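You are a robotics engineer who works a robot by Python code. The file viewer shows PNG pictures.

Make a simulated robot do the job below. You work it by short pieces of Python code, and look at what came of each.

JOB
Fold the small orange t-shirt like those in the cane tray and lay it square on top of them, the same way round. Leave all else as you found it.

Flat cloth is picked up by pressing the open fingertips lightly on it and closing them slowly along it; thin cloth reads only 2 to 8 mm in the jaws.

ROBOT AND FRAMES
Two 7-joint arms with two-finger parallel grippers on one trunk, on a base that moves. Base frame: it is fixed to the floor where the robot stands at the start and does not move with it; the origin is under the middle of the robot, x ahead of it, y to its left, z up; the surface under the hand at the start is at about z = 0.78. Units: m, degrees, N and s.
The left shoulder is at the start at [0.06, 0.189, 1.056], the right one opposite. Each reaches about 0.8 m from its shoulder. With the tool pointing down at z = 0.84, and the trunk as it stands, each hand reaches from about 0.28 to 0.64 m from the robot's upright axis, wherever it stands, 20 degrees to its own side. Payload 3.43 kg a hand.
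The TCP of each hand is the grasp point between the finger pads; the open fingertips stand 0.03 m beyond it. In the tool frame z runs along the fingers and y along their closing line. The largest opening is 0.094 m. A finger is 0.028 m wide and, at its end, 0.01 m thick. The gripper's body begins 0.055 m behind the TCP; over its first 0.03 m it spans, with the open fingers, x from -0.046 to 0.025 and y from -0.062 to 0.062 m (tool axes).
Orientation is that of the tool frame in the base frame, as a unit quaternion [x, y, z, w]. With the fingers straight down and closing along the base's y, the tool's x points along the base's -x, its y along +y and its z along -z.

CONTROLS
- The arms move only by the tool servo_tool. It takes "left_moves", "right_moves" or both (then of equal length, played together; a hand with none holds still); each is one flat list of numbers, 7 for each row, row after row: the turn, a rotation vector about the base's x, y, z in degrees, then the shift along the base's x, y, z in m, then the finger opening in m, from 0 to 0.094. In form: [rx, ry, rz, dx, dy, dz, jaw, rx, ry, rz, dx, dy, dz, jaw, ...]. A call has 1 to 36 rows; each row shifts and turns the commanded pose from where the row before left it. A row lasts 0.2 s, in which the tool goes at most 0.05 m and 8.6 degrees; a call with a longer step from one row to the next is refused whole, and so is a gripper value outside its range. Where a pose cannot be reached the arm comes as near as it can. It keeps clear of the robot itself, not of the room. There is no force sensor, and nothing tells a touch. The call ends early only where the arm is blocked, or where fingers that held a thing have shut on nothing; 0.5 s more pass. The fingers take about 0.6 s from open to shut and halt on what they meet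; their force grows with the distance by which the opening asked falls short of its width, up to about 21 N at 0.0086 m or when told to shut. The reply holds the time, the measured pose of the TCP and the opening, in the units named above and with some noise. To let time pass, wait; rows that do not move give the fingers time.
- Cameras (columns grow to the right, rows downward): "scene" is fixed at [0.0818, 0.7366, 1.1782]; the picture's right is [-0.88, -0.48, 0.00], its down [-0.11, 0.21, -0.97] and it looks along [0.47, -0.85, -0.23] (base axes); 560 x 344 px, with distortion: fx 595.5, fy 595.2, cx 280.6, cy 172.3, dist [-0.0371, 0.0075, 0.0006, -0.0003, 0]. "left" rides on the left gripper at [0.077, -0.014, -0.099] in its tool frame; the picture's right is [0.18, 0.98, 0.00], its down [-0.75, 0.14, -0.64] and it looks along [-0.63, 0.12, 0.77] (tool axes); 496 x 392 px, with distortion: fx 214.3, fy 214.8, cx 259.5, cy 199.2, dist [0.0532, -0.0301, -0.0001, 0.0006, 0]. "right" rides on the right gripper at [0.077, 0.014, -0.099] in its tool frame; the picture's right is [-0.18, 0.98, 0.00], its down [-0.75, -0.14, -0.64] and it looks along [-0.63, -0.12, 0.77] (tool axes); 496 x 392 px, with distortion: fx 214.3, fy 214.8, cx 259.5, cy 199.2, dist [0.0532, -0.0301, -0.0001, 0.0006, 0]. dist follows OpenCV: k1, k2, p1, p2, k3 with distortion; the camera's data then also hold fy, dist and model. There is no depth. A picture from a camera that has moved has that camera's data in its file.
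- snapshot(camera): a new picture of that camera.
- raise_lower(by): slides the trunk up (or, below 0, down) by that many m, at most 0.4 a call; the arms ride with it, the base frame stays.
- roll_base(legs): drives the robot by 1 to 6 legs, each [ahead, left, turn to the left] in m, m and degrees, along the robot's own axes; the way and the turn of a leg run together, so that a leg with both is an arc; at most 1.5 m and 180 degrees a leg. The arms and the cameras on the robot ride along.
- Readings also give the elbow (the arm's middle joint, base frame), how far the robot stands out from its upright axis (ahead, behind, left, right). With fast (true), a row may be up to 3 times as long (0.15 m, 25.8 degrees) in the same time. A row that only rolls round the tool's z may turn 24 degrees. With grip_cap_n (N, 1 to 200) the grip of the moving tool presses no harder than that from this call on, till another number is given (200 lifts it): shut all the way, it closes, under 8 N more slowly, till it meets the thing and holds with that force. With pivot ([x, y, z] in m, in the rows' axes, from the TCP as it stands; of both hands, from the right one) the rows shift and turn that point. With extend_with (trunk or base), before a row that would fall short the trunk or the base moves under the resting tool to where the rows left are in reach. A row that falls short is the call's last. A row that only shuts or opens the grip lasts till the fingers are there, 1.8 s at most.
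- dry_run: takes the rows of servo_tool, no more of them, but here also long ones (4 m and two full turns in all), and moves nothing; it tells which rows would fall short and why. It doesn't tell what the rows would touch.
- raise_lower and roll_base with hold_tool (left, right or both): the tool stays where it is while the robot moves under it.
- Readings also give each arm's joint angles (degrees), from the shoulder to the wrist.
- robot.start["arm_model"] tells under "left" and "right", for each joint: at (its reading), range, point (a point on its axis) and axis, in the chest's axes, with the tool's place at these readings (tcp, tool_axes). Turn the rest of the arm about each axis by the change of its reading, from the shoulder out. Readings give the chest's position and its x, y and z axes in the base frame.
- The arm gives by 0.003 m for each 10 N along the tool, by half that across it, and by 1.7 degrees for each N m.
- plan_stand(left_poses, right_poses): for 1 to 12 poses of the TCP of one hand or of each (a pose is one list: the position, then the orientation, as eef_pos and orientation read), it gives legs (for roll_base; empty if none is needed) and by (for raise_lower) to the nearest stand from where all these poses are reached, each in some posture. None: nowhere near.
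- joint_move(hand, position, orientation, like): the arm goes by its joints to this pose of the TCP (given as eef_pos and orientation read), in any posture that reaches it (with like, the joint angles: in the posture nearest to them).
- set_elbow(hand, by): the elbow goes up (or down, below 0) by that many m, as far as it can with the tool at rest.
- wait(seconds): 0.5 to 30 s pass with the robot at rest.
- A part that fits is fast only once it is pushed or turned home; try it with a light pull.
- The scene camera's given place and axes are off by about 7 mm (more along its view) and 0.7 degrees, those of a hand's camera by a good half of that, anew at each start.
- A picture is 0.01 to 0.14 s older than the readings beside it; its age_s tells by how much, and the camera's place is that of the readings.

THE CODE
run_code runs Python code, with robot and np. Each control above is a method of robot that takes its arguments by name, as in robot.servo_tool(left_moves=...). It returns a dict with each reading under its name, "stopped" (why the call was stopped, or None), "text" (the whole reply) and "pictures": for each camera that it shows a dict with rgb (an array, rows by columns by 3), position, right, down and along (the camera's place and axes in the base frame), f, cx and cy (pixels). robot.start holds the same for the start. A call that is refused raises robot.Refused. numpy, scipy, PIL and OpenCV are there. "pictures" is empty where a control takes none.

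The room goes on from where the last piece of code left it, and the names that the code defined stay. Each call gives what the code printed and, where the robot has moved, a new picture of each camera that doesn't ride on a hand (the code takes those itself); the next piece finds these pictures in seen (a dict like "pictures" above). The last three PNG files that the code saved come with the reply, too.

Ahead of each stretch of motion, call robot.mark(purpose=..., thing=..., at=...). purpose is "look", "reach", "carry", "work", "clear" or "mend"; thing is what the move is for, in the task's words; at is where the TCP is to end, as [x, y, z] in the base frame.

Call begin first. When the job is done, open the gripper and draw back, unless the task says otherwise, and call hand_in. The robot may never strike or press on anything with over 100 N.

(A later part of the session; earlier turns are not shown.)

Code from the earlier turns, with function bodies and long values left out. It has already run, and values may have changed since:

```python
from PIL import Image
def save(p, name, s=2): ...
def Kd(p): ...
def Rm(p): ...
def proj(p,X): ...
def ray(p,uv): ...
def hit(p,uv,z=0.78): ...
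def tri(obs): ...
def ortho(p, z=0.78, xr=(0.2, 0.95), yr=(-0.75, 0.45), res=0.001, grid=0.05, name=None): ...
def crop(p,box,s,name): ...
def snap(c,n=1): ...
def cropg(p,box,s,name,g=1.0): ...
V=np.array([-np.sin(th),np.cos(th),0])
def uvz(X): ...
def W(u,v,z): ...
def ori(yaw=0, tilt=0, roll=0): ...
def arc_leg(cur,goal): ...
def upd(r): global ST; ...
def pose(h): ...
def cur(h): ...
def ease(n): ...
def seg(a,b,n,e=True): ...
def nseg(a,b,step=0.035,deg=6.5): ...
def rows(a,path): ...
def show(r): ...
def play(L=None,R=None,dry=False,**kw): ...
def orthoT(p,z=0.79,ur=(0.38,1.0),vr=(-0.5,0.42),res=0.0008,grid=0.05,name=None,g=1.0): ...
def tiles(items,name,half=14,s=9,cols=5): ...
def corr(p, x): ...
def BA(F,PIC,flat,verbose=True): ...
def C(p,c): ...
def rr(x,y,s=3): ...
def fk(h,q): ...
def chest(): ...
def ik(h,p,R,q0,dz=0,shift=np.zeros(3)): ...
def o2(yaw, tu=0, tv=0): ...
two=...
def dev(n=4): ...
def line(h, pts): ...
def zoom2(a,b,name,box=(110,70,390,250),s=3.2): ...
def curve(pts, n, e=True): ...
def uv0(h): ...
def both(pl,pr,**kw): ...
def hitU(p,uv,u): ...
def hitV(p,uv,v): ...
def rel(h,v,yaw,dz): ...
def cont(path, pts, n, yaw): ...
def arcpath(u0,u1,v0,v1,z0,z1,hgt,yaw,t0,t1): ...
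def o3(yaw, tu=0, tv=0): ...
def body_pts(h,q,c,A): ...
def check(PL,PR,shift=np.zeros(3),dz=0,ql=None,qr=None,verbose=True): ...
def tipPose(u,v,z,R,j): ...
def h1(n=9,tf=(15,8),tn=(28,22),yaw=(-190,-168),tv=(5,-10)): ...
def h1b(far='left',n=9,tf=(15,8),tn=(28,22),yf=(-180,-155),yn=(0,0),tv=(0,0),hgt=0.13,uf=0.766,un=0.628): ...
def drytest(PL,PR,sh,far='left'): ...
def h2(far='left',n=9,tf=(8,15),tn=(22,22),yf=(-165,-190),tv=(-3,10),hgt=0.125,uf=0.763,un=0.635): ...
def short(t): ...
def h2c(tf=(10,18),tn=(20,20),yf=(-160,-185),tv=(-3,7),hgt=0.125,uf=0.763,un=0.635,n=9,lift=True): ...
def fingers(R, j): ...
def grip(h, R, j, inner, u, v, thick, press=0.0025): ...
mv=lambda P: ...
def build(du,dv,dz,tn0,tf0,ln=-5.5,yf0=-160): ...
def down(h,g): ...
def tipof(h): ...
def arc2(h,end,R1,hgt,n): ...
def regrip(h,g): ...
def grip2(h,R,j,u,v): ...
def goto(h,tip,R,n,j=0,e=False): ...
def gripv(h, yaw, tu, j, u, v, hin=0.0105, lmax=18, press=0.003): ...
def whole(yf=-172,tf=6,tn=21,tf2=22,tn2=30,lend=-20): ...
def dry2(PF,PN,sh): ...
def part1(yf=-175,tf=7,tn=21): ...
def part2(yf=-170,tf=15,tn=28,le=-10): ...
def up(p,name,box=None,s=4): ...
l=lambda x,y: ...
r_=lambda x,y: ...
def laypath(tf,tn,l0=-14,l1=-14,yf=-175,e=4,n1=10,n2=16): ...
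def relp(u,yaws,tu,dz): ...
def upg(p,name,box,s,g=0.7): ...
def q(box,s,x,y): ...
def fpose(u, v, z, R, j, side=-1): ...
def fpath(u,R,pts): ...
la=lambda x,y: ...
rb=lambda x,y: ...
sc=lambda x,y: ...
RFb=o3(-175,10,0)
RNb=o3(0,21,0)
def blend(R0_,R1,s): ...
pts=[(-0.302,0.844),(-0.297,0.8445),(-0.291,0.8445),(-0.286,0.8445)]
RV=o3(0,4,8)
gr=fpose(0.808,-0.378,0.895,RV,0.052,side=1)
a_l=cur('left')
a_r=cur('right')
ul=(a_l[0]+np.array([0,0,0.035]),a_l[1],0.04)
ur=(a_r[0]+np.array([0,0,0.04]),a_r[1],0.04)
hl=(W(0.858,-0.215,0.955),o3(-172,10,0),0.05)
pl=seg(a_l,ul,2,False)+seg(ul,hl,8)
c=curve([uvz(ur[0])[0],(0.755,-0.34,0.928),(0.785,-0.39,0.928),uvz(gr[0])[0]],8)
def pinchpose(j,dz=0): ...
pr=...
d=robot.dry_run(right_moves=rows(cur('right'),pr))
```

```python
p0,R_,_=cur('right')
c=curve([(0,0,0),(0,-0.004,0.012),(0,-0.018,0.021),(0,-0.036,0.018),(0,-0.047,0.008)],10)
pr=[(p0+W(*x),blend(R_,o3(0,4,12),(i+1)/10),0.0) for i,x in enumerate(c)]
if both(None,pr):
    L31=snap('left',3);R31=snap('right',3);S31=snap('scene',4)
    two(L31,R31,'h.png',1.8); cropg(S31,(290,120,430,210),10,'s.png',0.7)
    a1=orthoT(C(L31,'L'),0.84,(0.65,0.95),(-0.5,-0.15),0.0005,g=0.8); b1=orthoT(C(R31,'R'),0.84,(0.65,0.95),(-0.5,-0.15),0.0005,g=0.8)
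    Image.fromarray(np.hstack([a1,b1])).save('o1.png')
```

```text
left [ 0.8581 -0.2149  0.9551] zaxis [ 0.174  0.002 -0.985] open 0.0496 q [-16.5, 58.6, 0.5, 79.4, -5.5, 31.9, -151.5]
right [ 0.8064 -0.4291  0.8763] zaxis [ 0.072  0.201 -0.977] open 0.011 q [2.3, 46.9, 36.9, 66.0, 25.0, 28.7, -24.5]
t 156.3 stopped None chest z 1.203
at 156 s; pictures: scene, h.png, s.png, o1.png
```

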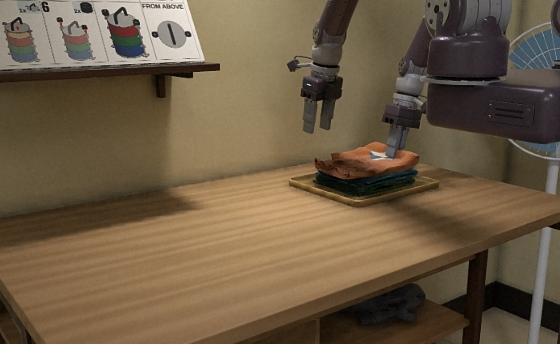

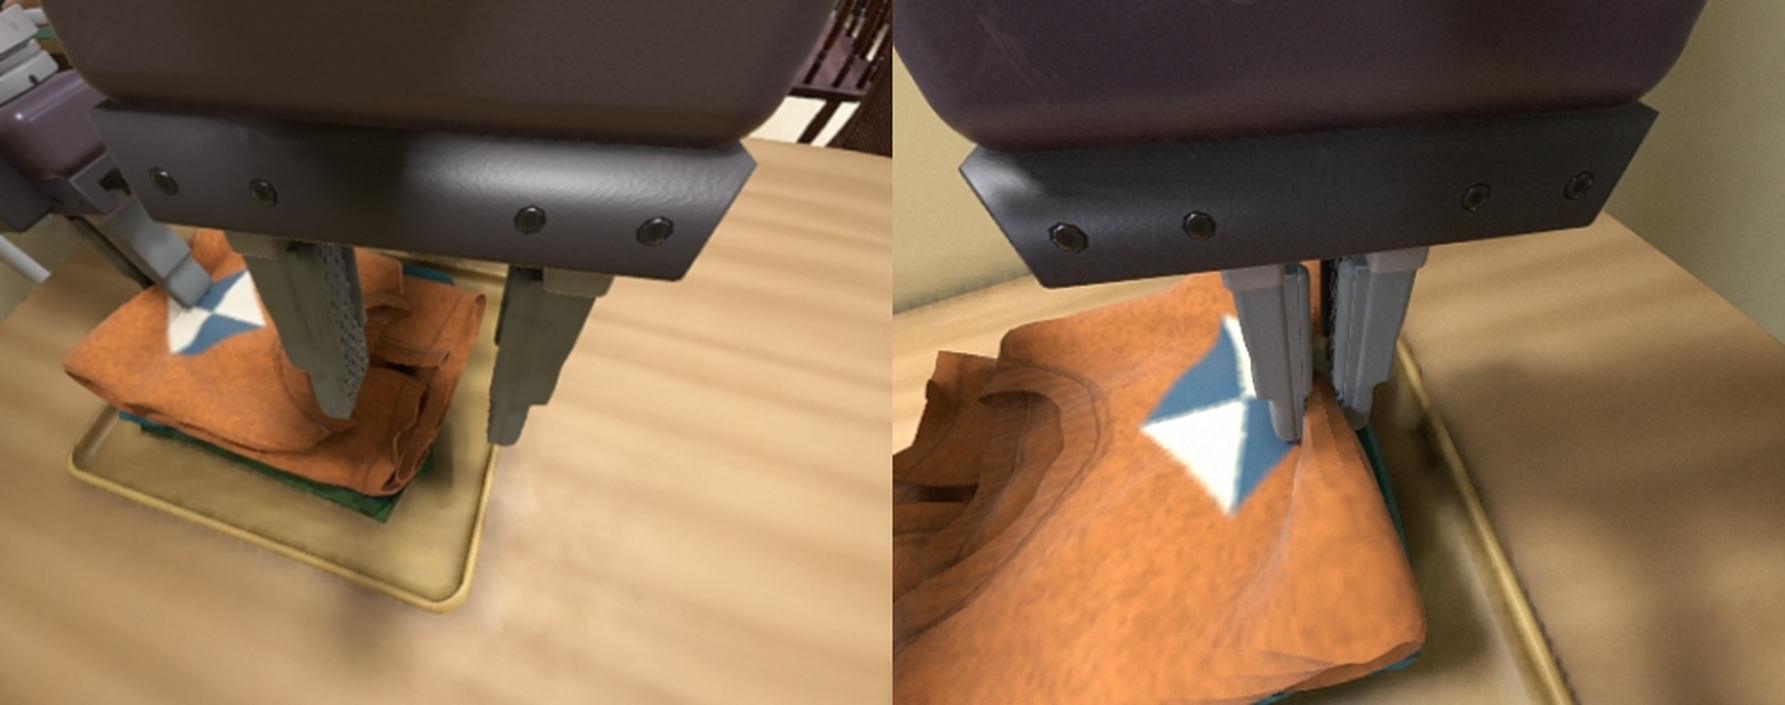

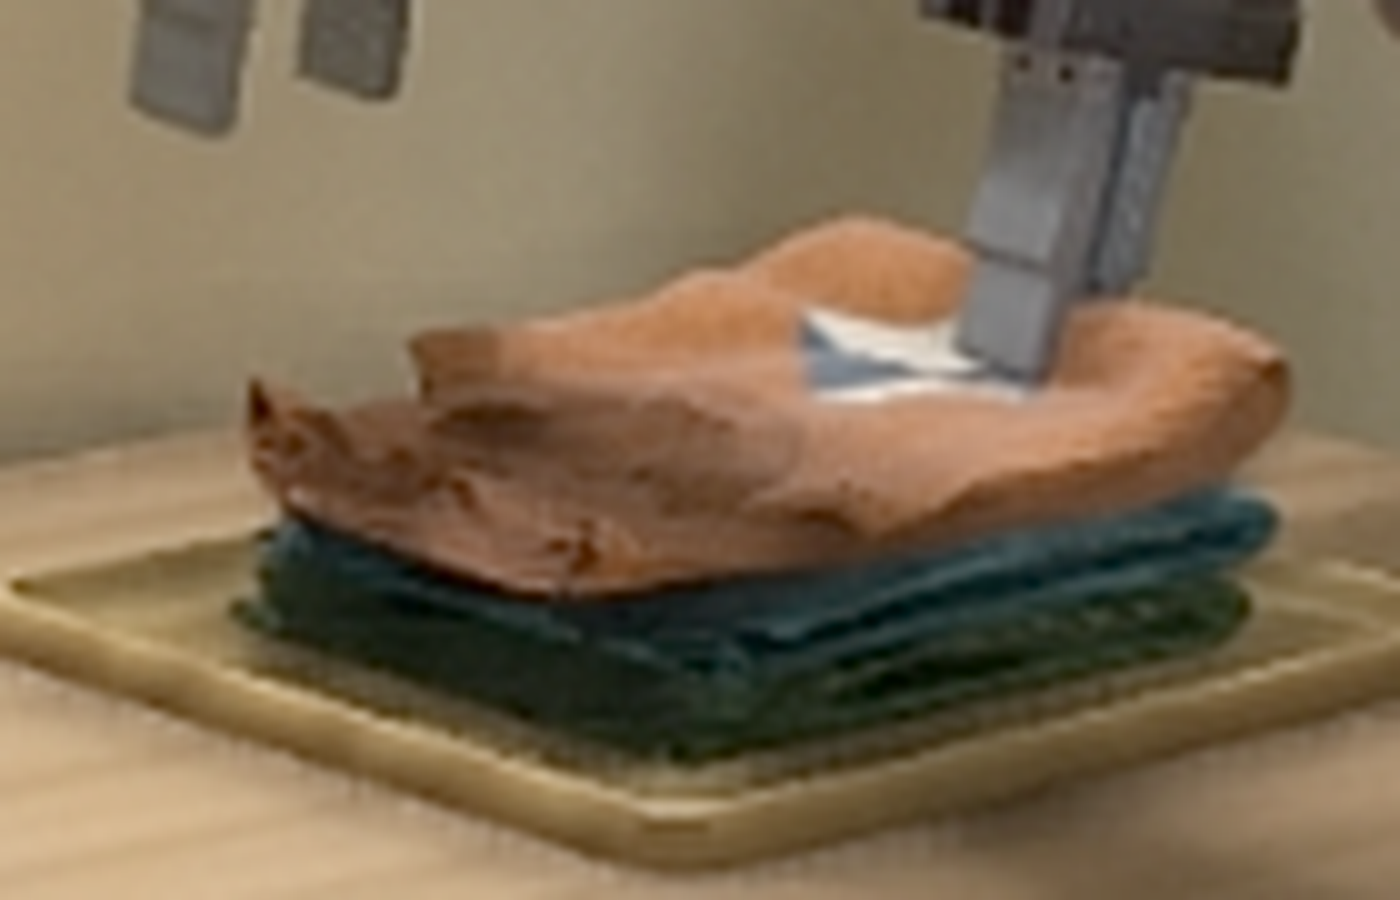

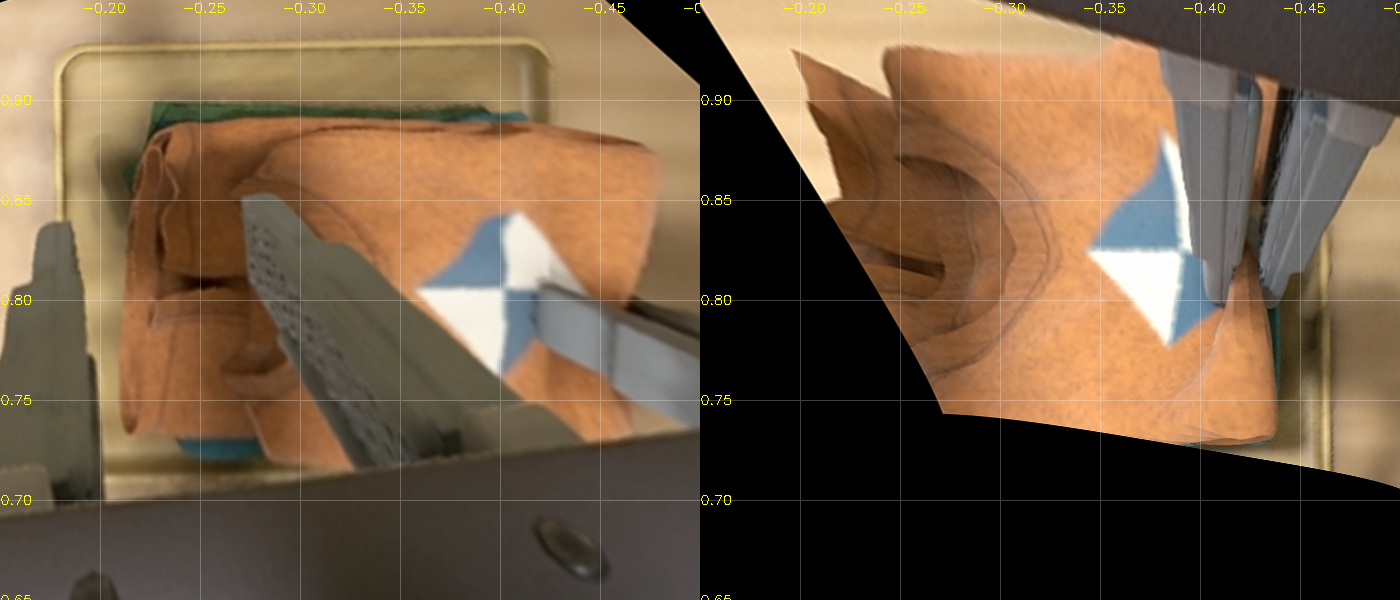

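```python
S=snap('scene',4); L=snap('left',3); R=snap('right',3)
cropg(S,(290,110,450,215),9,'s.png',0.7)
two(L,R,'lr.png',1.8)
print(uvz(cur('right')[0]),cur('right')[2],uvz(cur('left')[0]),cur('left')[2])
print(tipof('right'),tipof('left'))
```

```text
[[ 0.806 -0.43   0.877]] 0.0 [[ 0.858 -0.215  0.955]] 0.05
[ 0.80803288 -0.42387945  0.84802972] [ 0.86320945 -0.215       0.92545577]
at 156 s; pictures: s.png, lr.png
```

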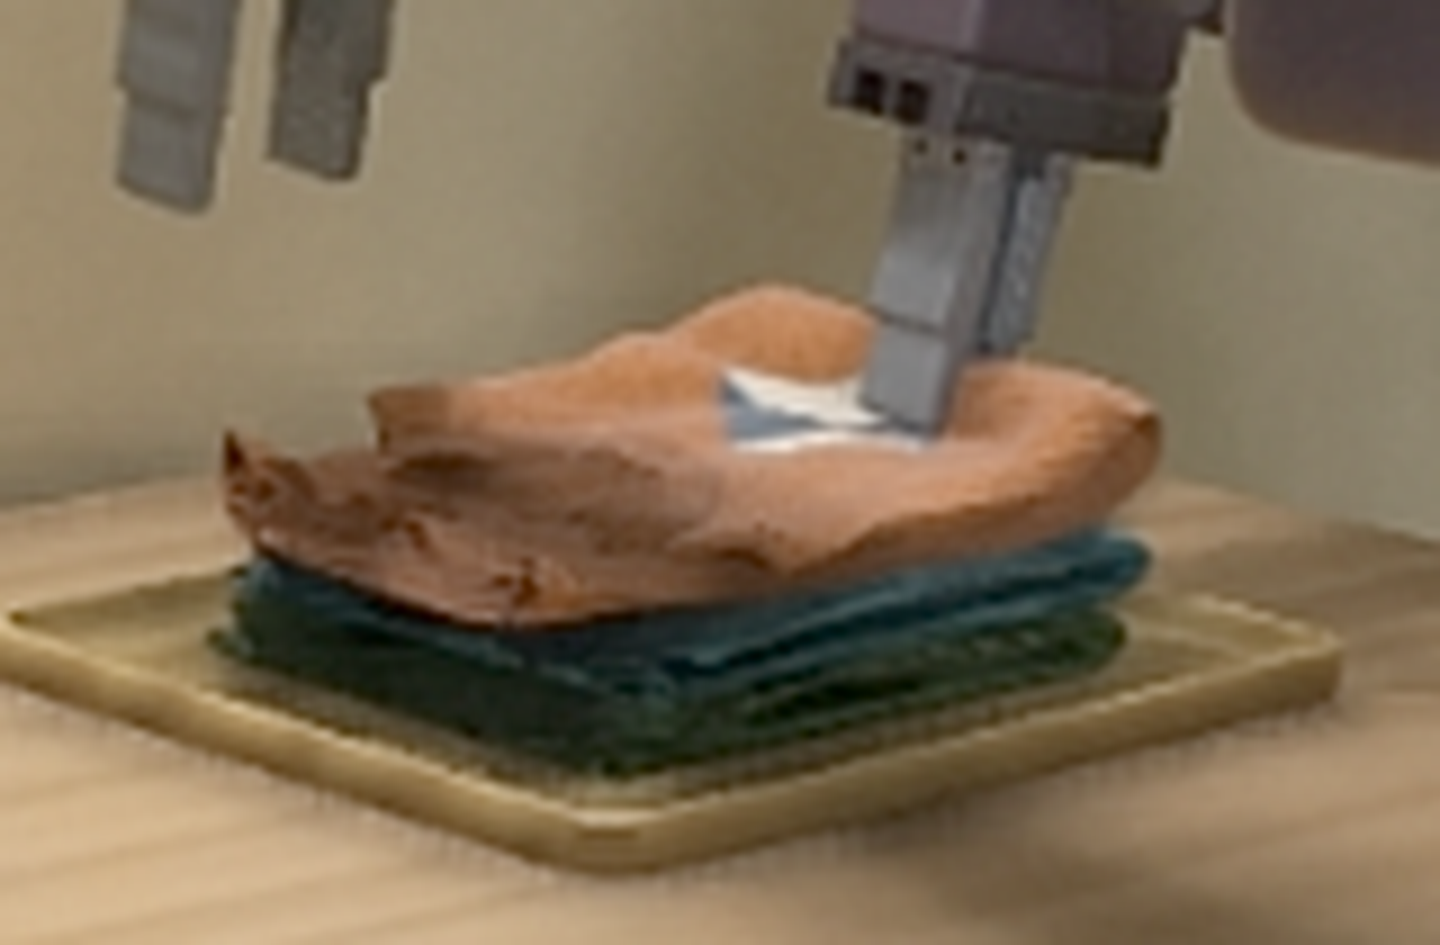

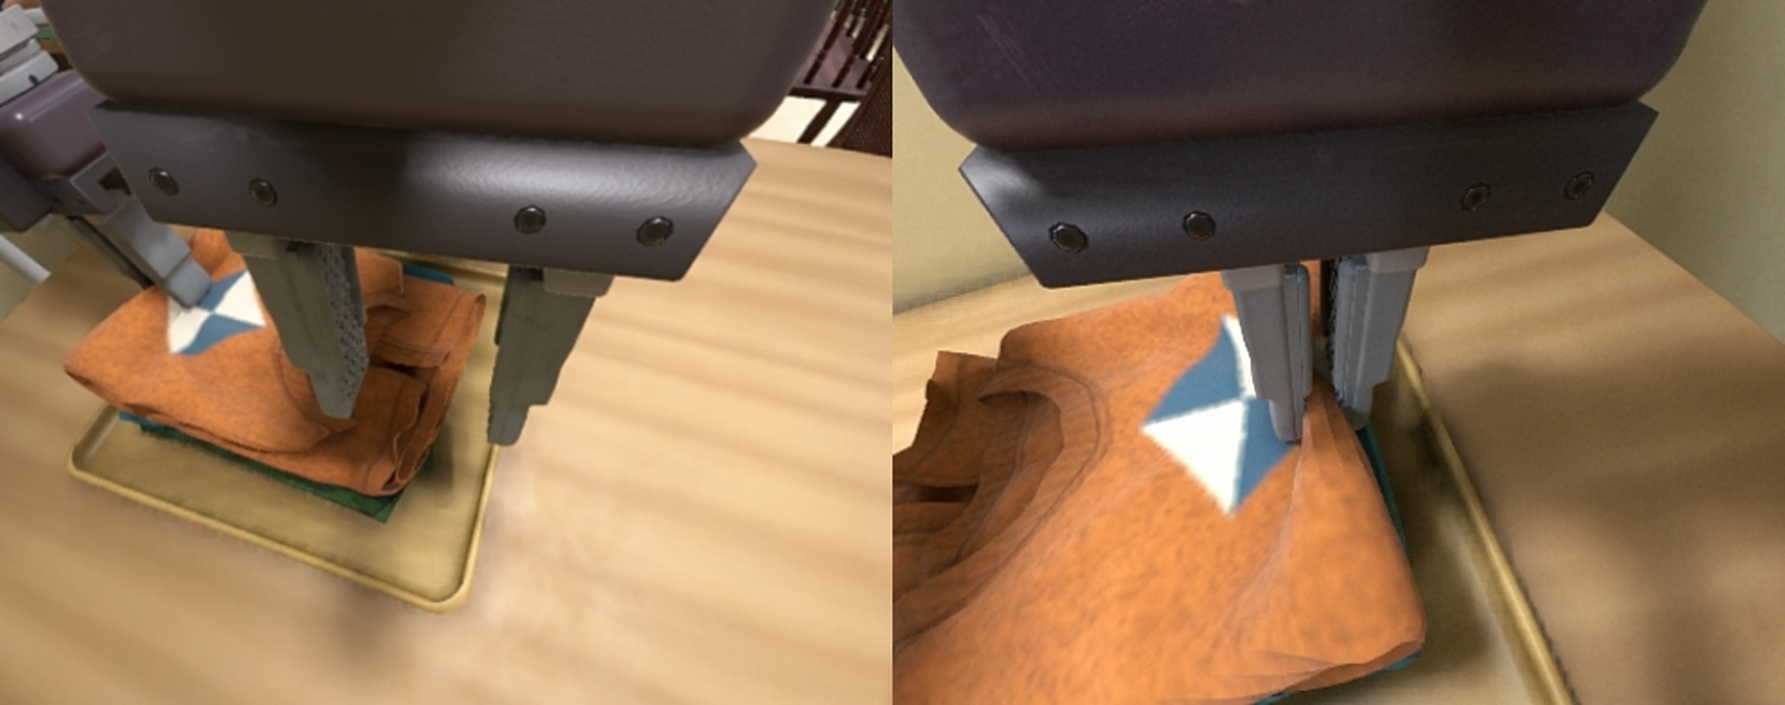

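```python
pR,RR,jR=cur('right')
robot.mark(purpose='mend',thing='orange t-shirt',at=[float(x) for x in W(0.735,-0.28,0.925)])
a=(pR-0.011*V,RR,0.0)
pr=seg(cur('right'),a,2)
# where the inner (+v) pad tip is
inner=a[0]+fingers(RR,0.011)[1][1]
iu,iv,iz=uvz(inner)[0]; print(iu,iv,iz)
def fp(u,v,z,R,j): return fpose(u,v,z,R,j,side=1)
pr+=[fp(iu,iv,iz+0.001,RR,0.025),fp(iu,iv,iz+0.004,RR,0.045),fp(iu,iv-0.003,iz+0.012,RR,0.055),fp(iu,iv-0.014,iz+0.022,RR,0.055),fp(iu,iv-0.022,iz+0.036,RR,0.055),fp(iu-0.004,iv-0.018,iz+0.055,RR,0.055)]
R1=o3(0,20,0)
pr+=seg(pr[-1],tipPose(0.742,-0.285,0.905,R1,0.045),7)
pl=[cur('left')]*(len(pr)-6)+seg(cur('left'),tipPose(0.868,-0.275,0.915,o3(-173,10,0),0.045),6)
r=both(pl,pr)
S=snap('scene',4); L=snap('left',3); R=snap('right',3)
cropg(S,(290,110,450,215),9,'s.png',0.7)
two(L,R,'lr.png',1.8)
```

```text
0.808 -0.429 0.849
left [ 0.8633 -0.2745  0.9443] zaxis [ 0.172 -0.002 -0.985] open 0.0465 q [-22.6, 64.9, -1.4, 70.4, -6.3, 36.9, -145.9]
right [ 0.7327 -0.2835  0.9328] zaxis [ 0.341 -0.003 -0.94 ] open 0.0458 q [-28.3, 12.4, 69.6, 68.9, -40.5, 14.8, 66.2]
t 159.8 stopped None chest z 1.203
at 160 s; pictures: scene, s.png, lr.png
```

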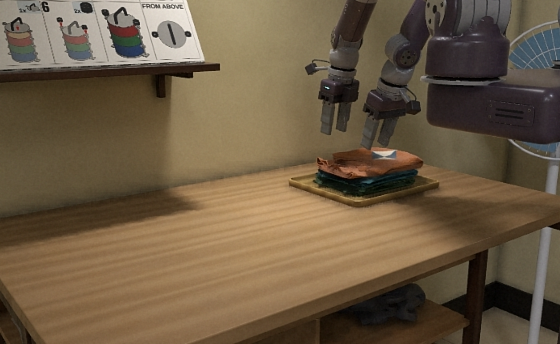

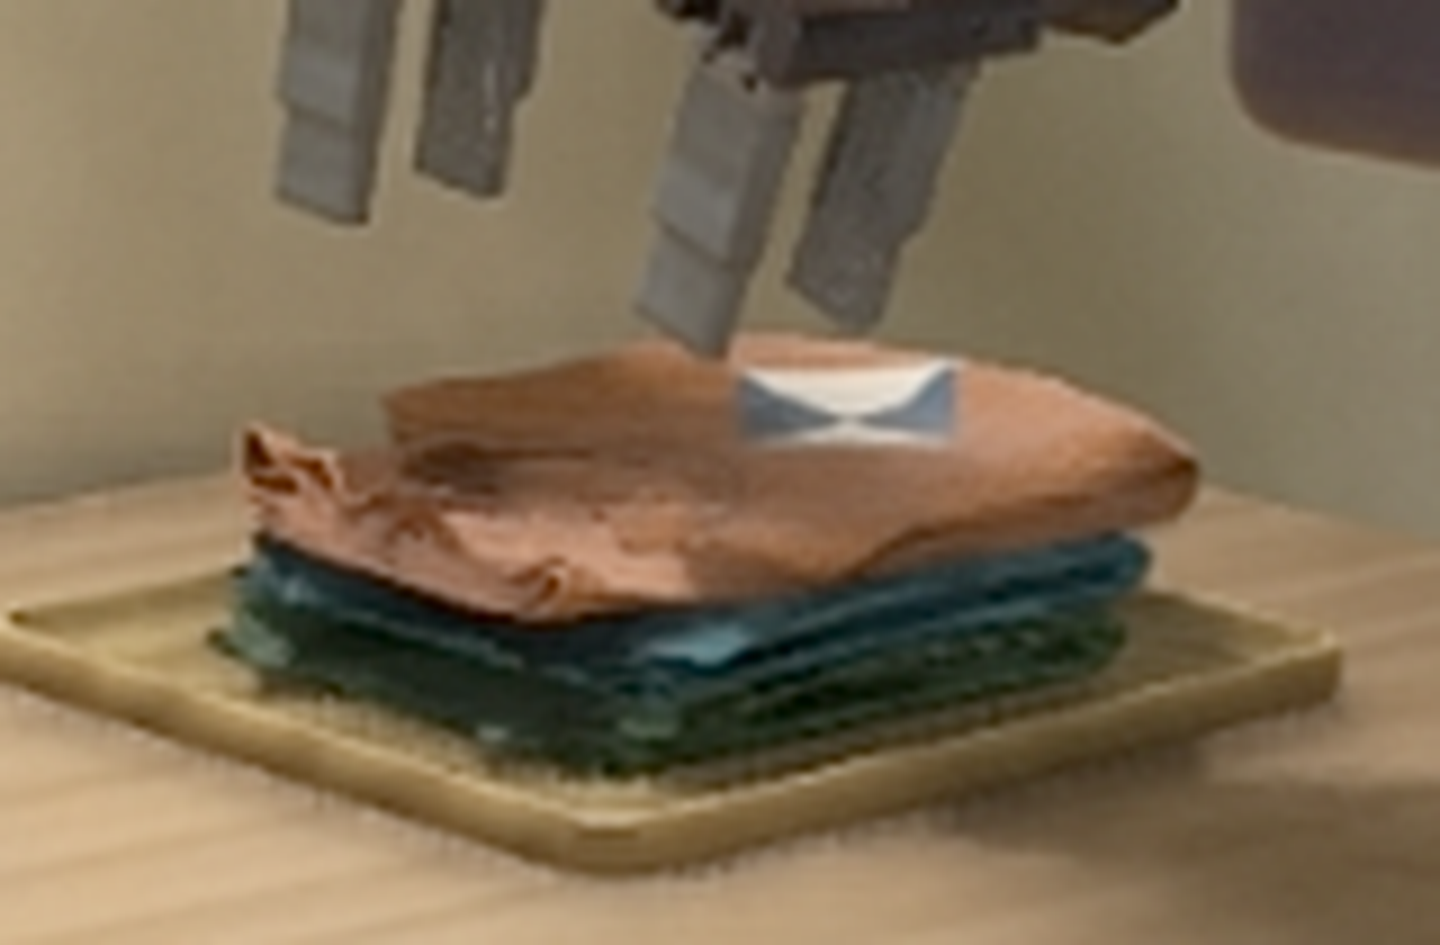

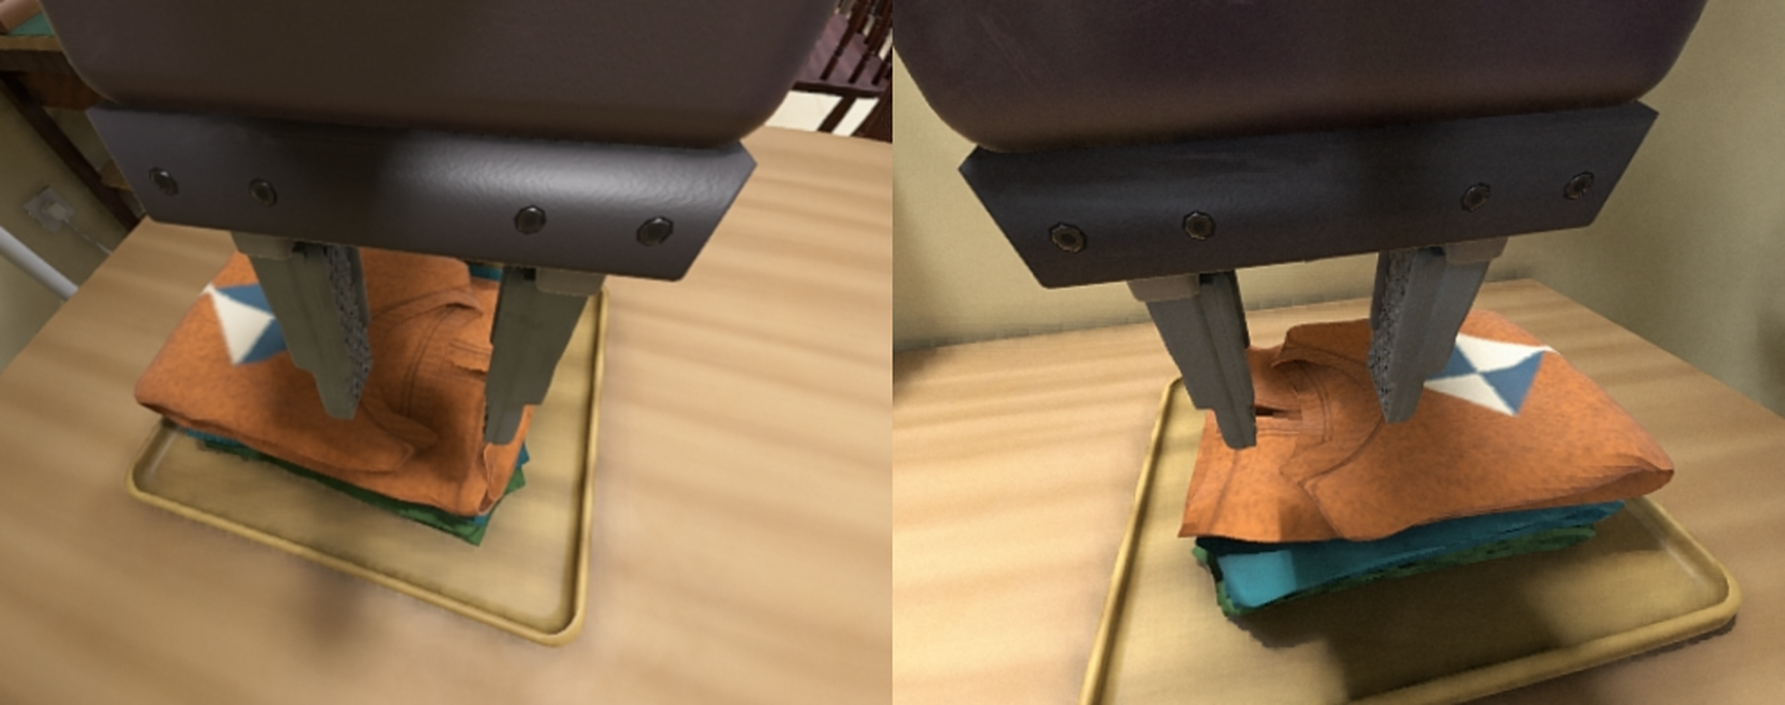

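```python
L=snap('left',6); R=snap('right',6)
bL=(170,125,310,305); bR=(145,160,285,340)
def crp(p,box,s,g=0.8):
    a=(255*(p['rgb'][::-1,::-1]/255.)**g).astype(np.uint8)
    im=Image.fromarray(a).crop(box); return im.resize((im.width*s,im.height*s),Image.LANCZOS)
Image.fromarray(np.hstack([np.array(crp(L,bL,6)),np.array(crp(R,bR,6))])).save('z.png')
a=orthoT(C(L,'L'),0.843,(0.68,0.93),(-0.49,-0.17),0.0004,0.02,g=0.8)
b=orthoT(C(R,'R'),0.843,(0.68,0.93),(-0.49,-0.17),0.0004,0.02,g=0.8)
Image.fromarray(np.hstack([a,b])).save('o.png')
```

```text
at 160 s; pictures: z.png, o.png
```

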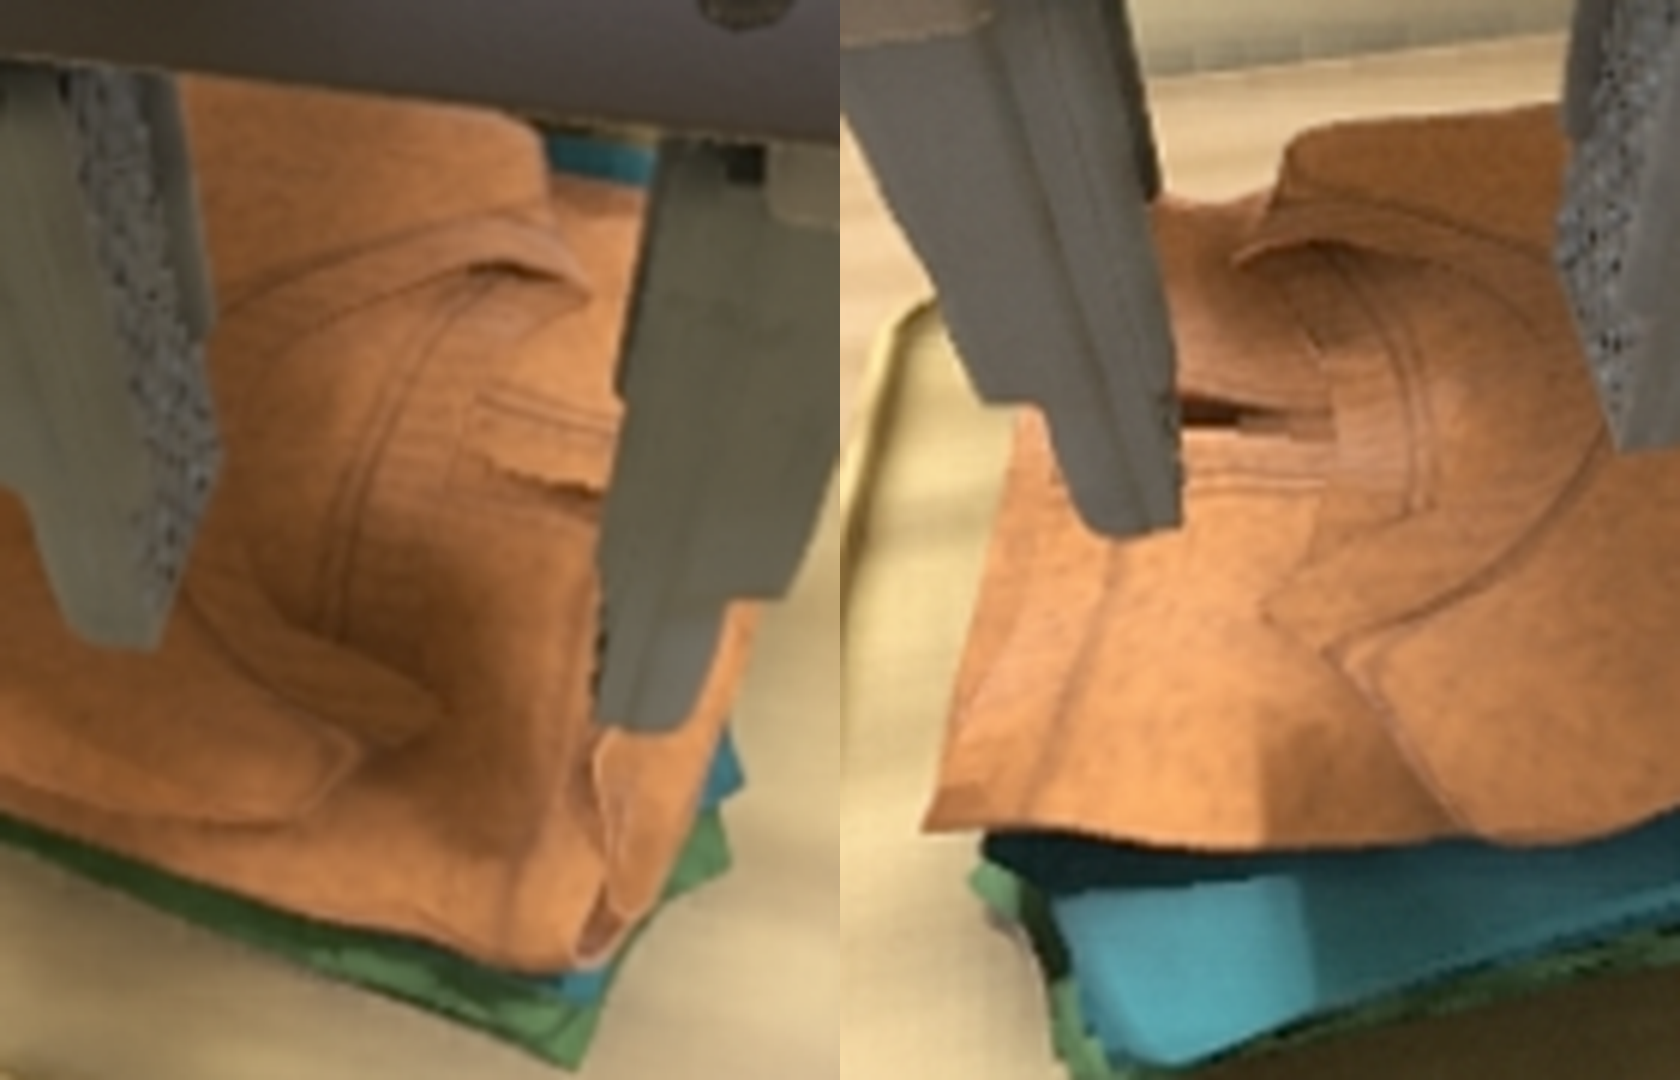

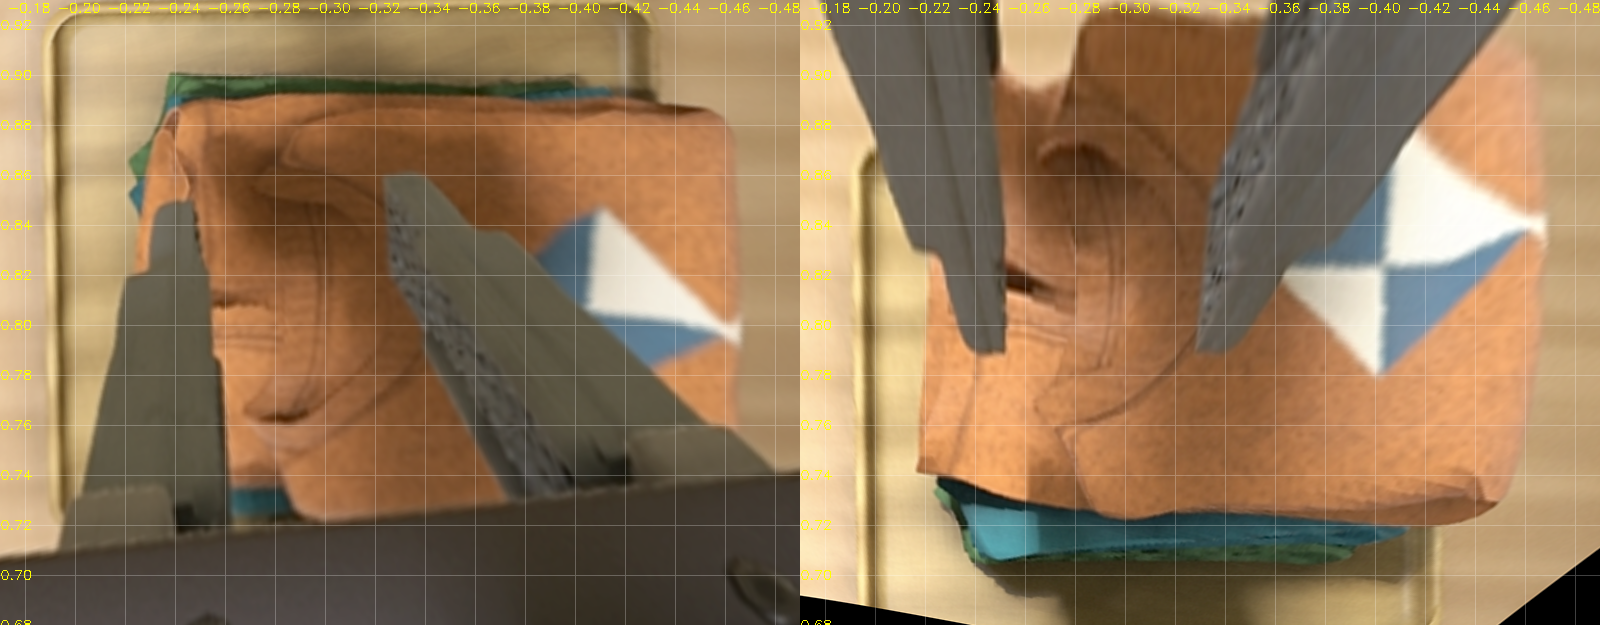

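```python
cl,cr=C(L,'L'),C(R,'R')
P={'near neck':((590,297),(1262,608)),'near seam':((550,205),(1325,655)),'near out':((535,130),(1470,835)),
   'far neck':((445,712),(1232,263)),'far seam':((360,745),(1277,195)),'far out':((305,818),(1293,140)),
   'back collar/stitch':((478,392),(1322,485))}
for k,(a,b) in P.items():
    X,e=tri([(cl,q(bL,6,*a)),(cr,q(bR,6,b[0]-840,b[1]))]); print(k,uvz(X),e)
dev(2)
```

```text
near neck [[ 0.767 -0.265  0.845]] [array([-1.4, -0.2]), array([-1.7,  0.5])]
near seam [[ 0.751 -0.276  0.851]] [array([-3. , -0.6]), array([-4.2,  1.3])]
near out [[ 0.726 -0.288  0.844]] [array([-0.7, -0.2]), array([-1.2,  0.4])]
far neck [[ 0.857 -0.268  0.85 ]] [array([-2.6, -0.7]), array([-2. ,  0.5])]
far seam [[ 0.869 -0.279  0.858]] [array([-2.1, -0.6]), array([-1.5,  0.4])]
far out [[ 0.883 -0.283  0.864]] [array([-1.1, -0.4]), array([-0.7,  0.2])]
back collar/stitch [[ 0.793 -0.279  0.844]] [array([-2.8, -0.7]), array([-3.1,  1. ])]
dev mm (u,v,z,sd) {'left': array([0.8, 2.6, 0.5, 0. ]), 'right': array([-0.1,  1.1,  0.8,  0. ])}
at 160 s; pictures: none, as the robot has not moved
```

```python
RRg=o3(0,20,-10); RLg=o3(-172,10,-10)
gR=fpose(0.742,-0.268,0.840,RRg,0.042,side=1); gL=fpose(0.870,-0.259,0.841,RLg,0.050,side=1)
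for g in (gR,gL):
    f=fingers(g[1],g[2]); print([ (s,uvz(g[0]+f[s][1]).tolist(), round(g[0][2]+f[s][0],4)) for s in (1,-1)])
robot.mark(purpose='mend',thing='orange t-shirt',at=[float(x) for x in gR[0]])
def down(h,g,n1=4,n2=3):
    mid=(g[0]+np.array([0,0,0.022]),g[1],g[2])
    return seg(cur(h),mid,n1,False)+seg(mid,g,n2,False)
r=both(down('left',gL),down('right',gR))
dev(2)
S=snap('scene',4); L=snap('left',3); R=snap('right',3)
cropg(S,(290,110,450,215),9,'s.png',0.7)
bL=(130,140,320,320); bR=(120,140,310,320)
Image.fromarray(np.hstack([np.array(crp(L,bL,5)),np.array(crp(R,bR,5))])).save('z.png')
```

```text
[(1, [[0.742, -0.268, 0.84]], np.float64(0.8342)), (-1, [[0.74, -0.309, 0.847]], np.float64(0.8424))]
[(1, [[0.87, -0.259, 0.841]], np.float64(0.8375)), (-1, [[0.875, -0.308, 0.851]], np.float64(0.8487))]
left [ 0.868  -0.2771  0.8746] zaxis [ 0.172 -0.173 -0.97 ] open 0.0496 q [-19.0, 72.7, 1.6, 66.1, 13.4, 27.6, -165.4]
right [ 0.7311 -0.2817  0.8707] zaxis [ 0.334 -0.18  -0.925] open 0.0418 q [-33.3, 25.6, 75.1, 50.9, -50.1, 25.9, 80.3]
t 162.2 stopped None chest z 1.203
dev mm (u,v,z,sd) {'left': array([0.4, 2.8, 0.4, 0. ]), 'right': array([-0.5,  1.6,  0.7,  0. ])}
at 162 s; pictures: scene, s.png, z.png
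```

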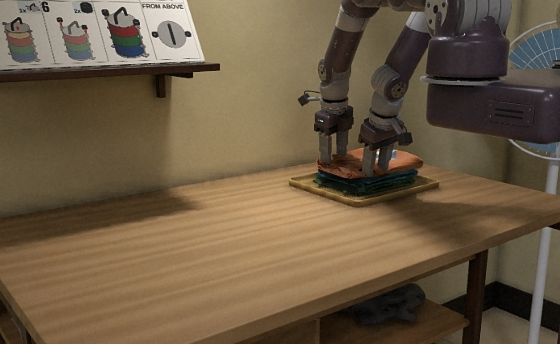

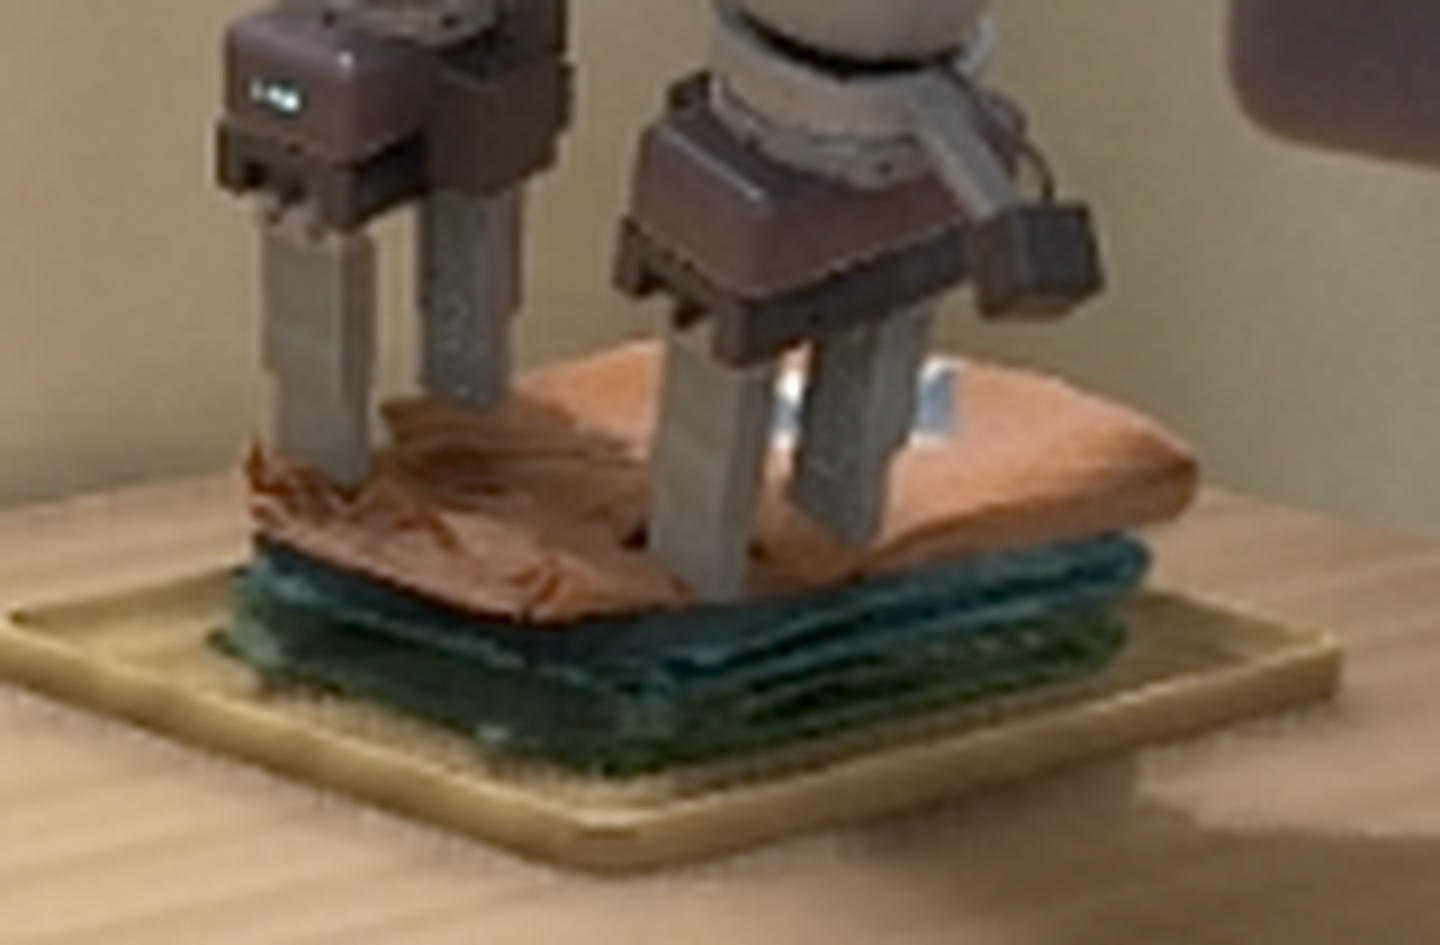

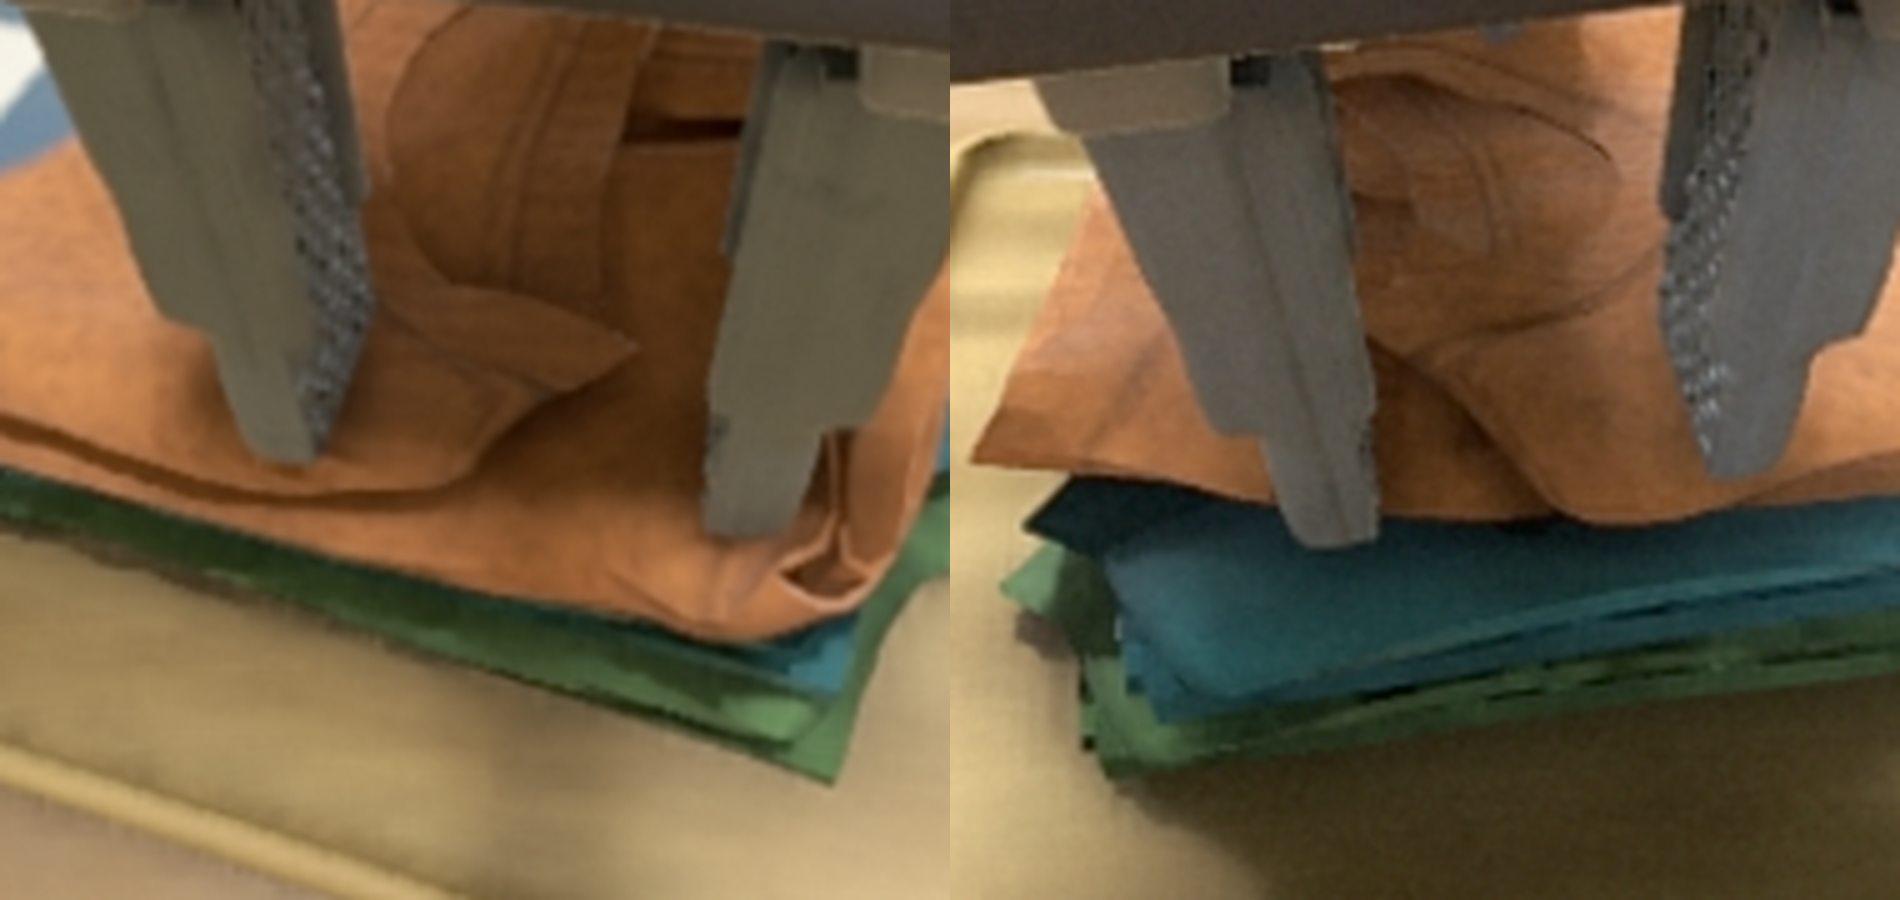

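```python
def sweep(u,vin,R,js,zs):
    out=[]
    for j,z in zip(js,zs):
        f=fingers(R,max(j,0.004)); d=(f[1][1]-f[-1][1])
        p=fpose(u,vin,0.0,R,j,side=-1)[0]
        p[2]=z-f[1][1][2]
        out.append((p,R,j))
    return out
pr=sweep(0.741,-0.309,RRg,[0.040,0.035,0.030,0.025,0.020,0.016],[0.8385,0.838,0.838,0.838,0.8385,0.839])
pl=sweep(0.874,-0.308,RLg,[0.045,0.039,0.033,0.027,0.021,0.016],[0.8415,0.842,0.842,0.8425,0.843,0.844])
r=both(pl,pr)
dev(2)
S=snap('scene',4); L=snap('left',3); R=snap('right',3)
cropg(S,(290,110,450,215),9,'s.png',0.7)
Image.fromarray(np.hstack([np.array(crp(L,bL,5)),np.array(crp(R,bR,5))])).save('z.png')
```

```text
left [ 0.8685 -0.2942  0.8743] zaxis [ 0.167 -0.172 -0.971] open 0.0156 q [-20.8, 74.3, 0.6, 63.5, 11.9, 29.4, -162.2]
right [ 0.7318 -0.294   0.8681] zaxis [ 0.337 -0.175 -0.925] open 0.016 q [-31.7, 24.5, 77.0, 50.9, -52.1, 24.6, 80.8]
t 163.8 stopped None chest z 1.203
dev mm (u,v,z,sd) {'left': array([0.9, 2.2, 0.4, 0. ]), 'right': array([-0.7,  1.6,  0.9,  0. ])}
at 164 s; pictures: scene, s.png, z.png
```

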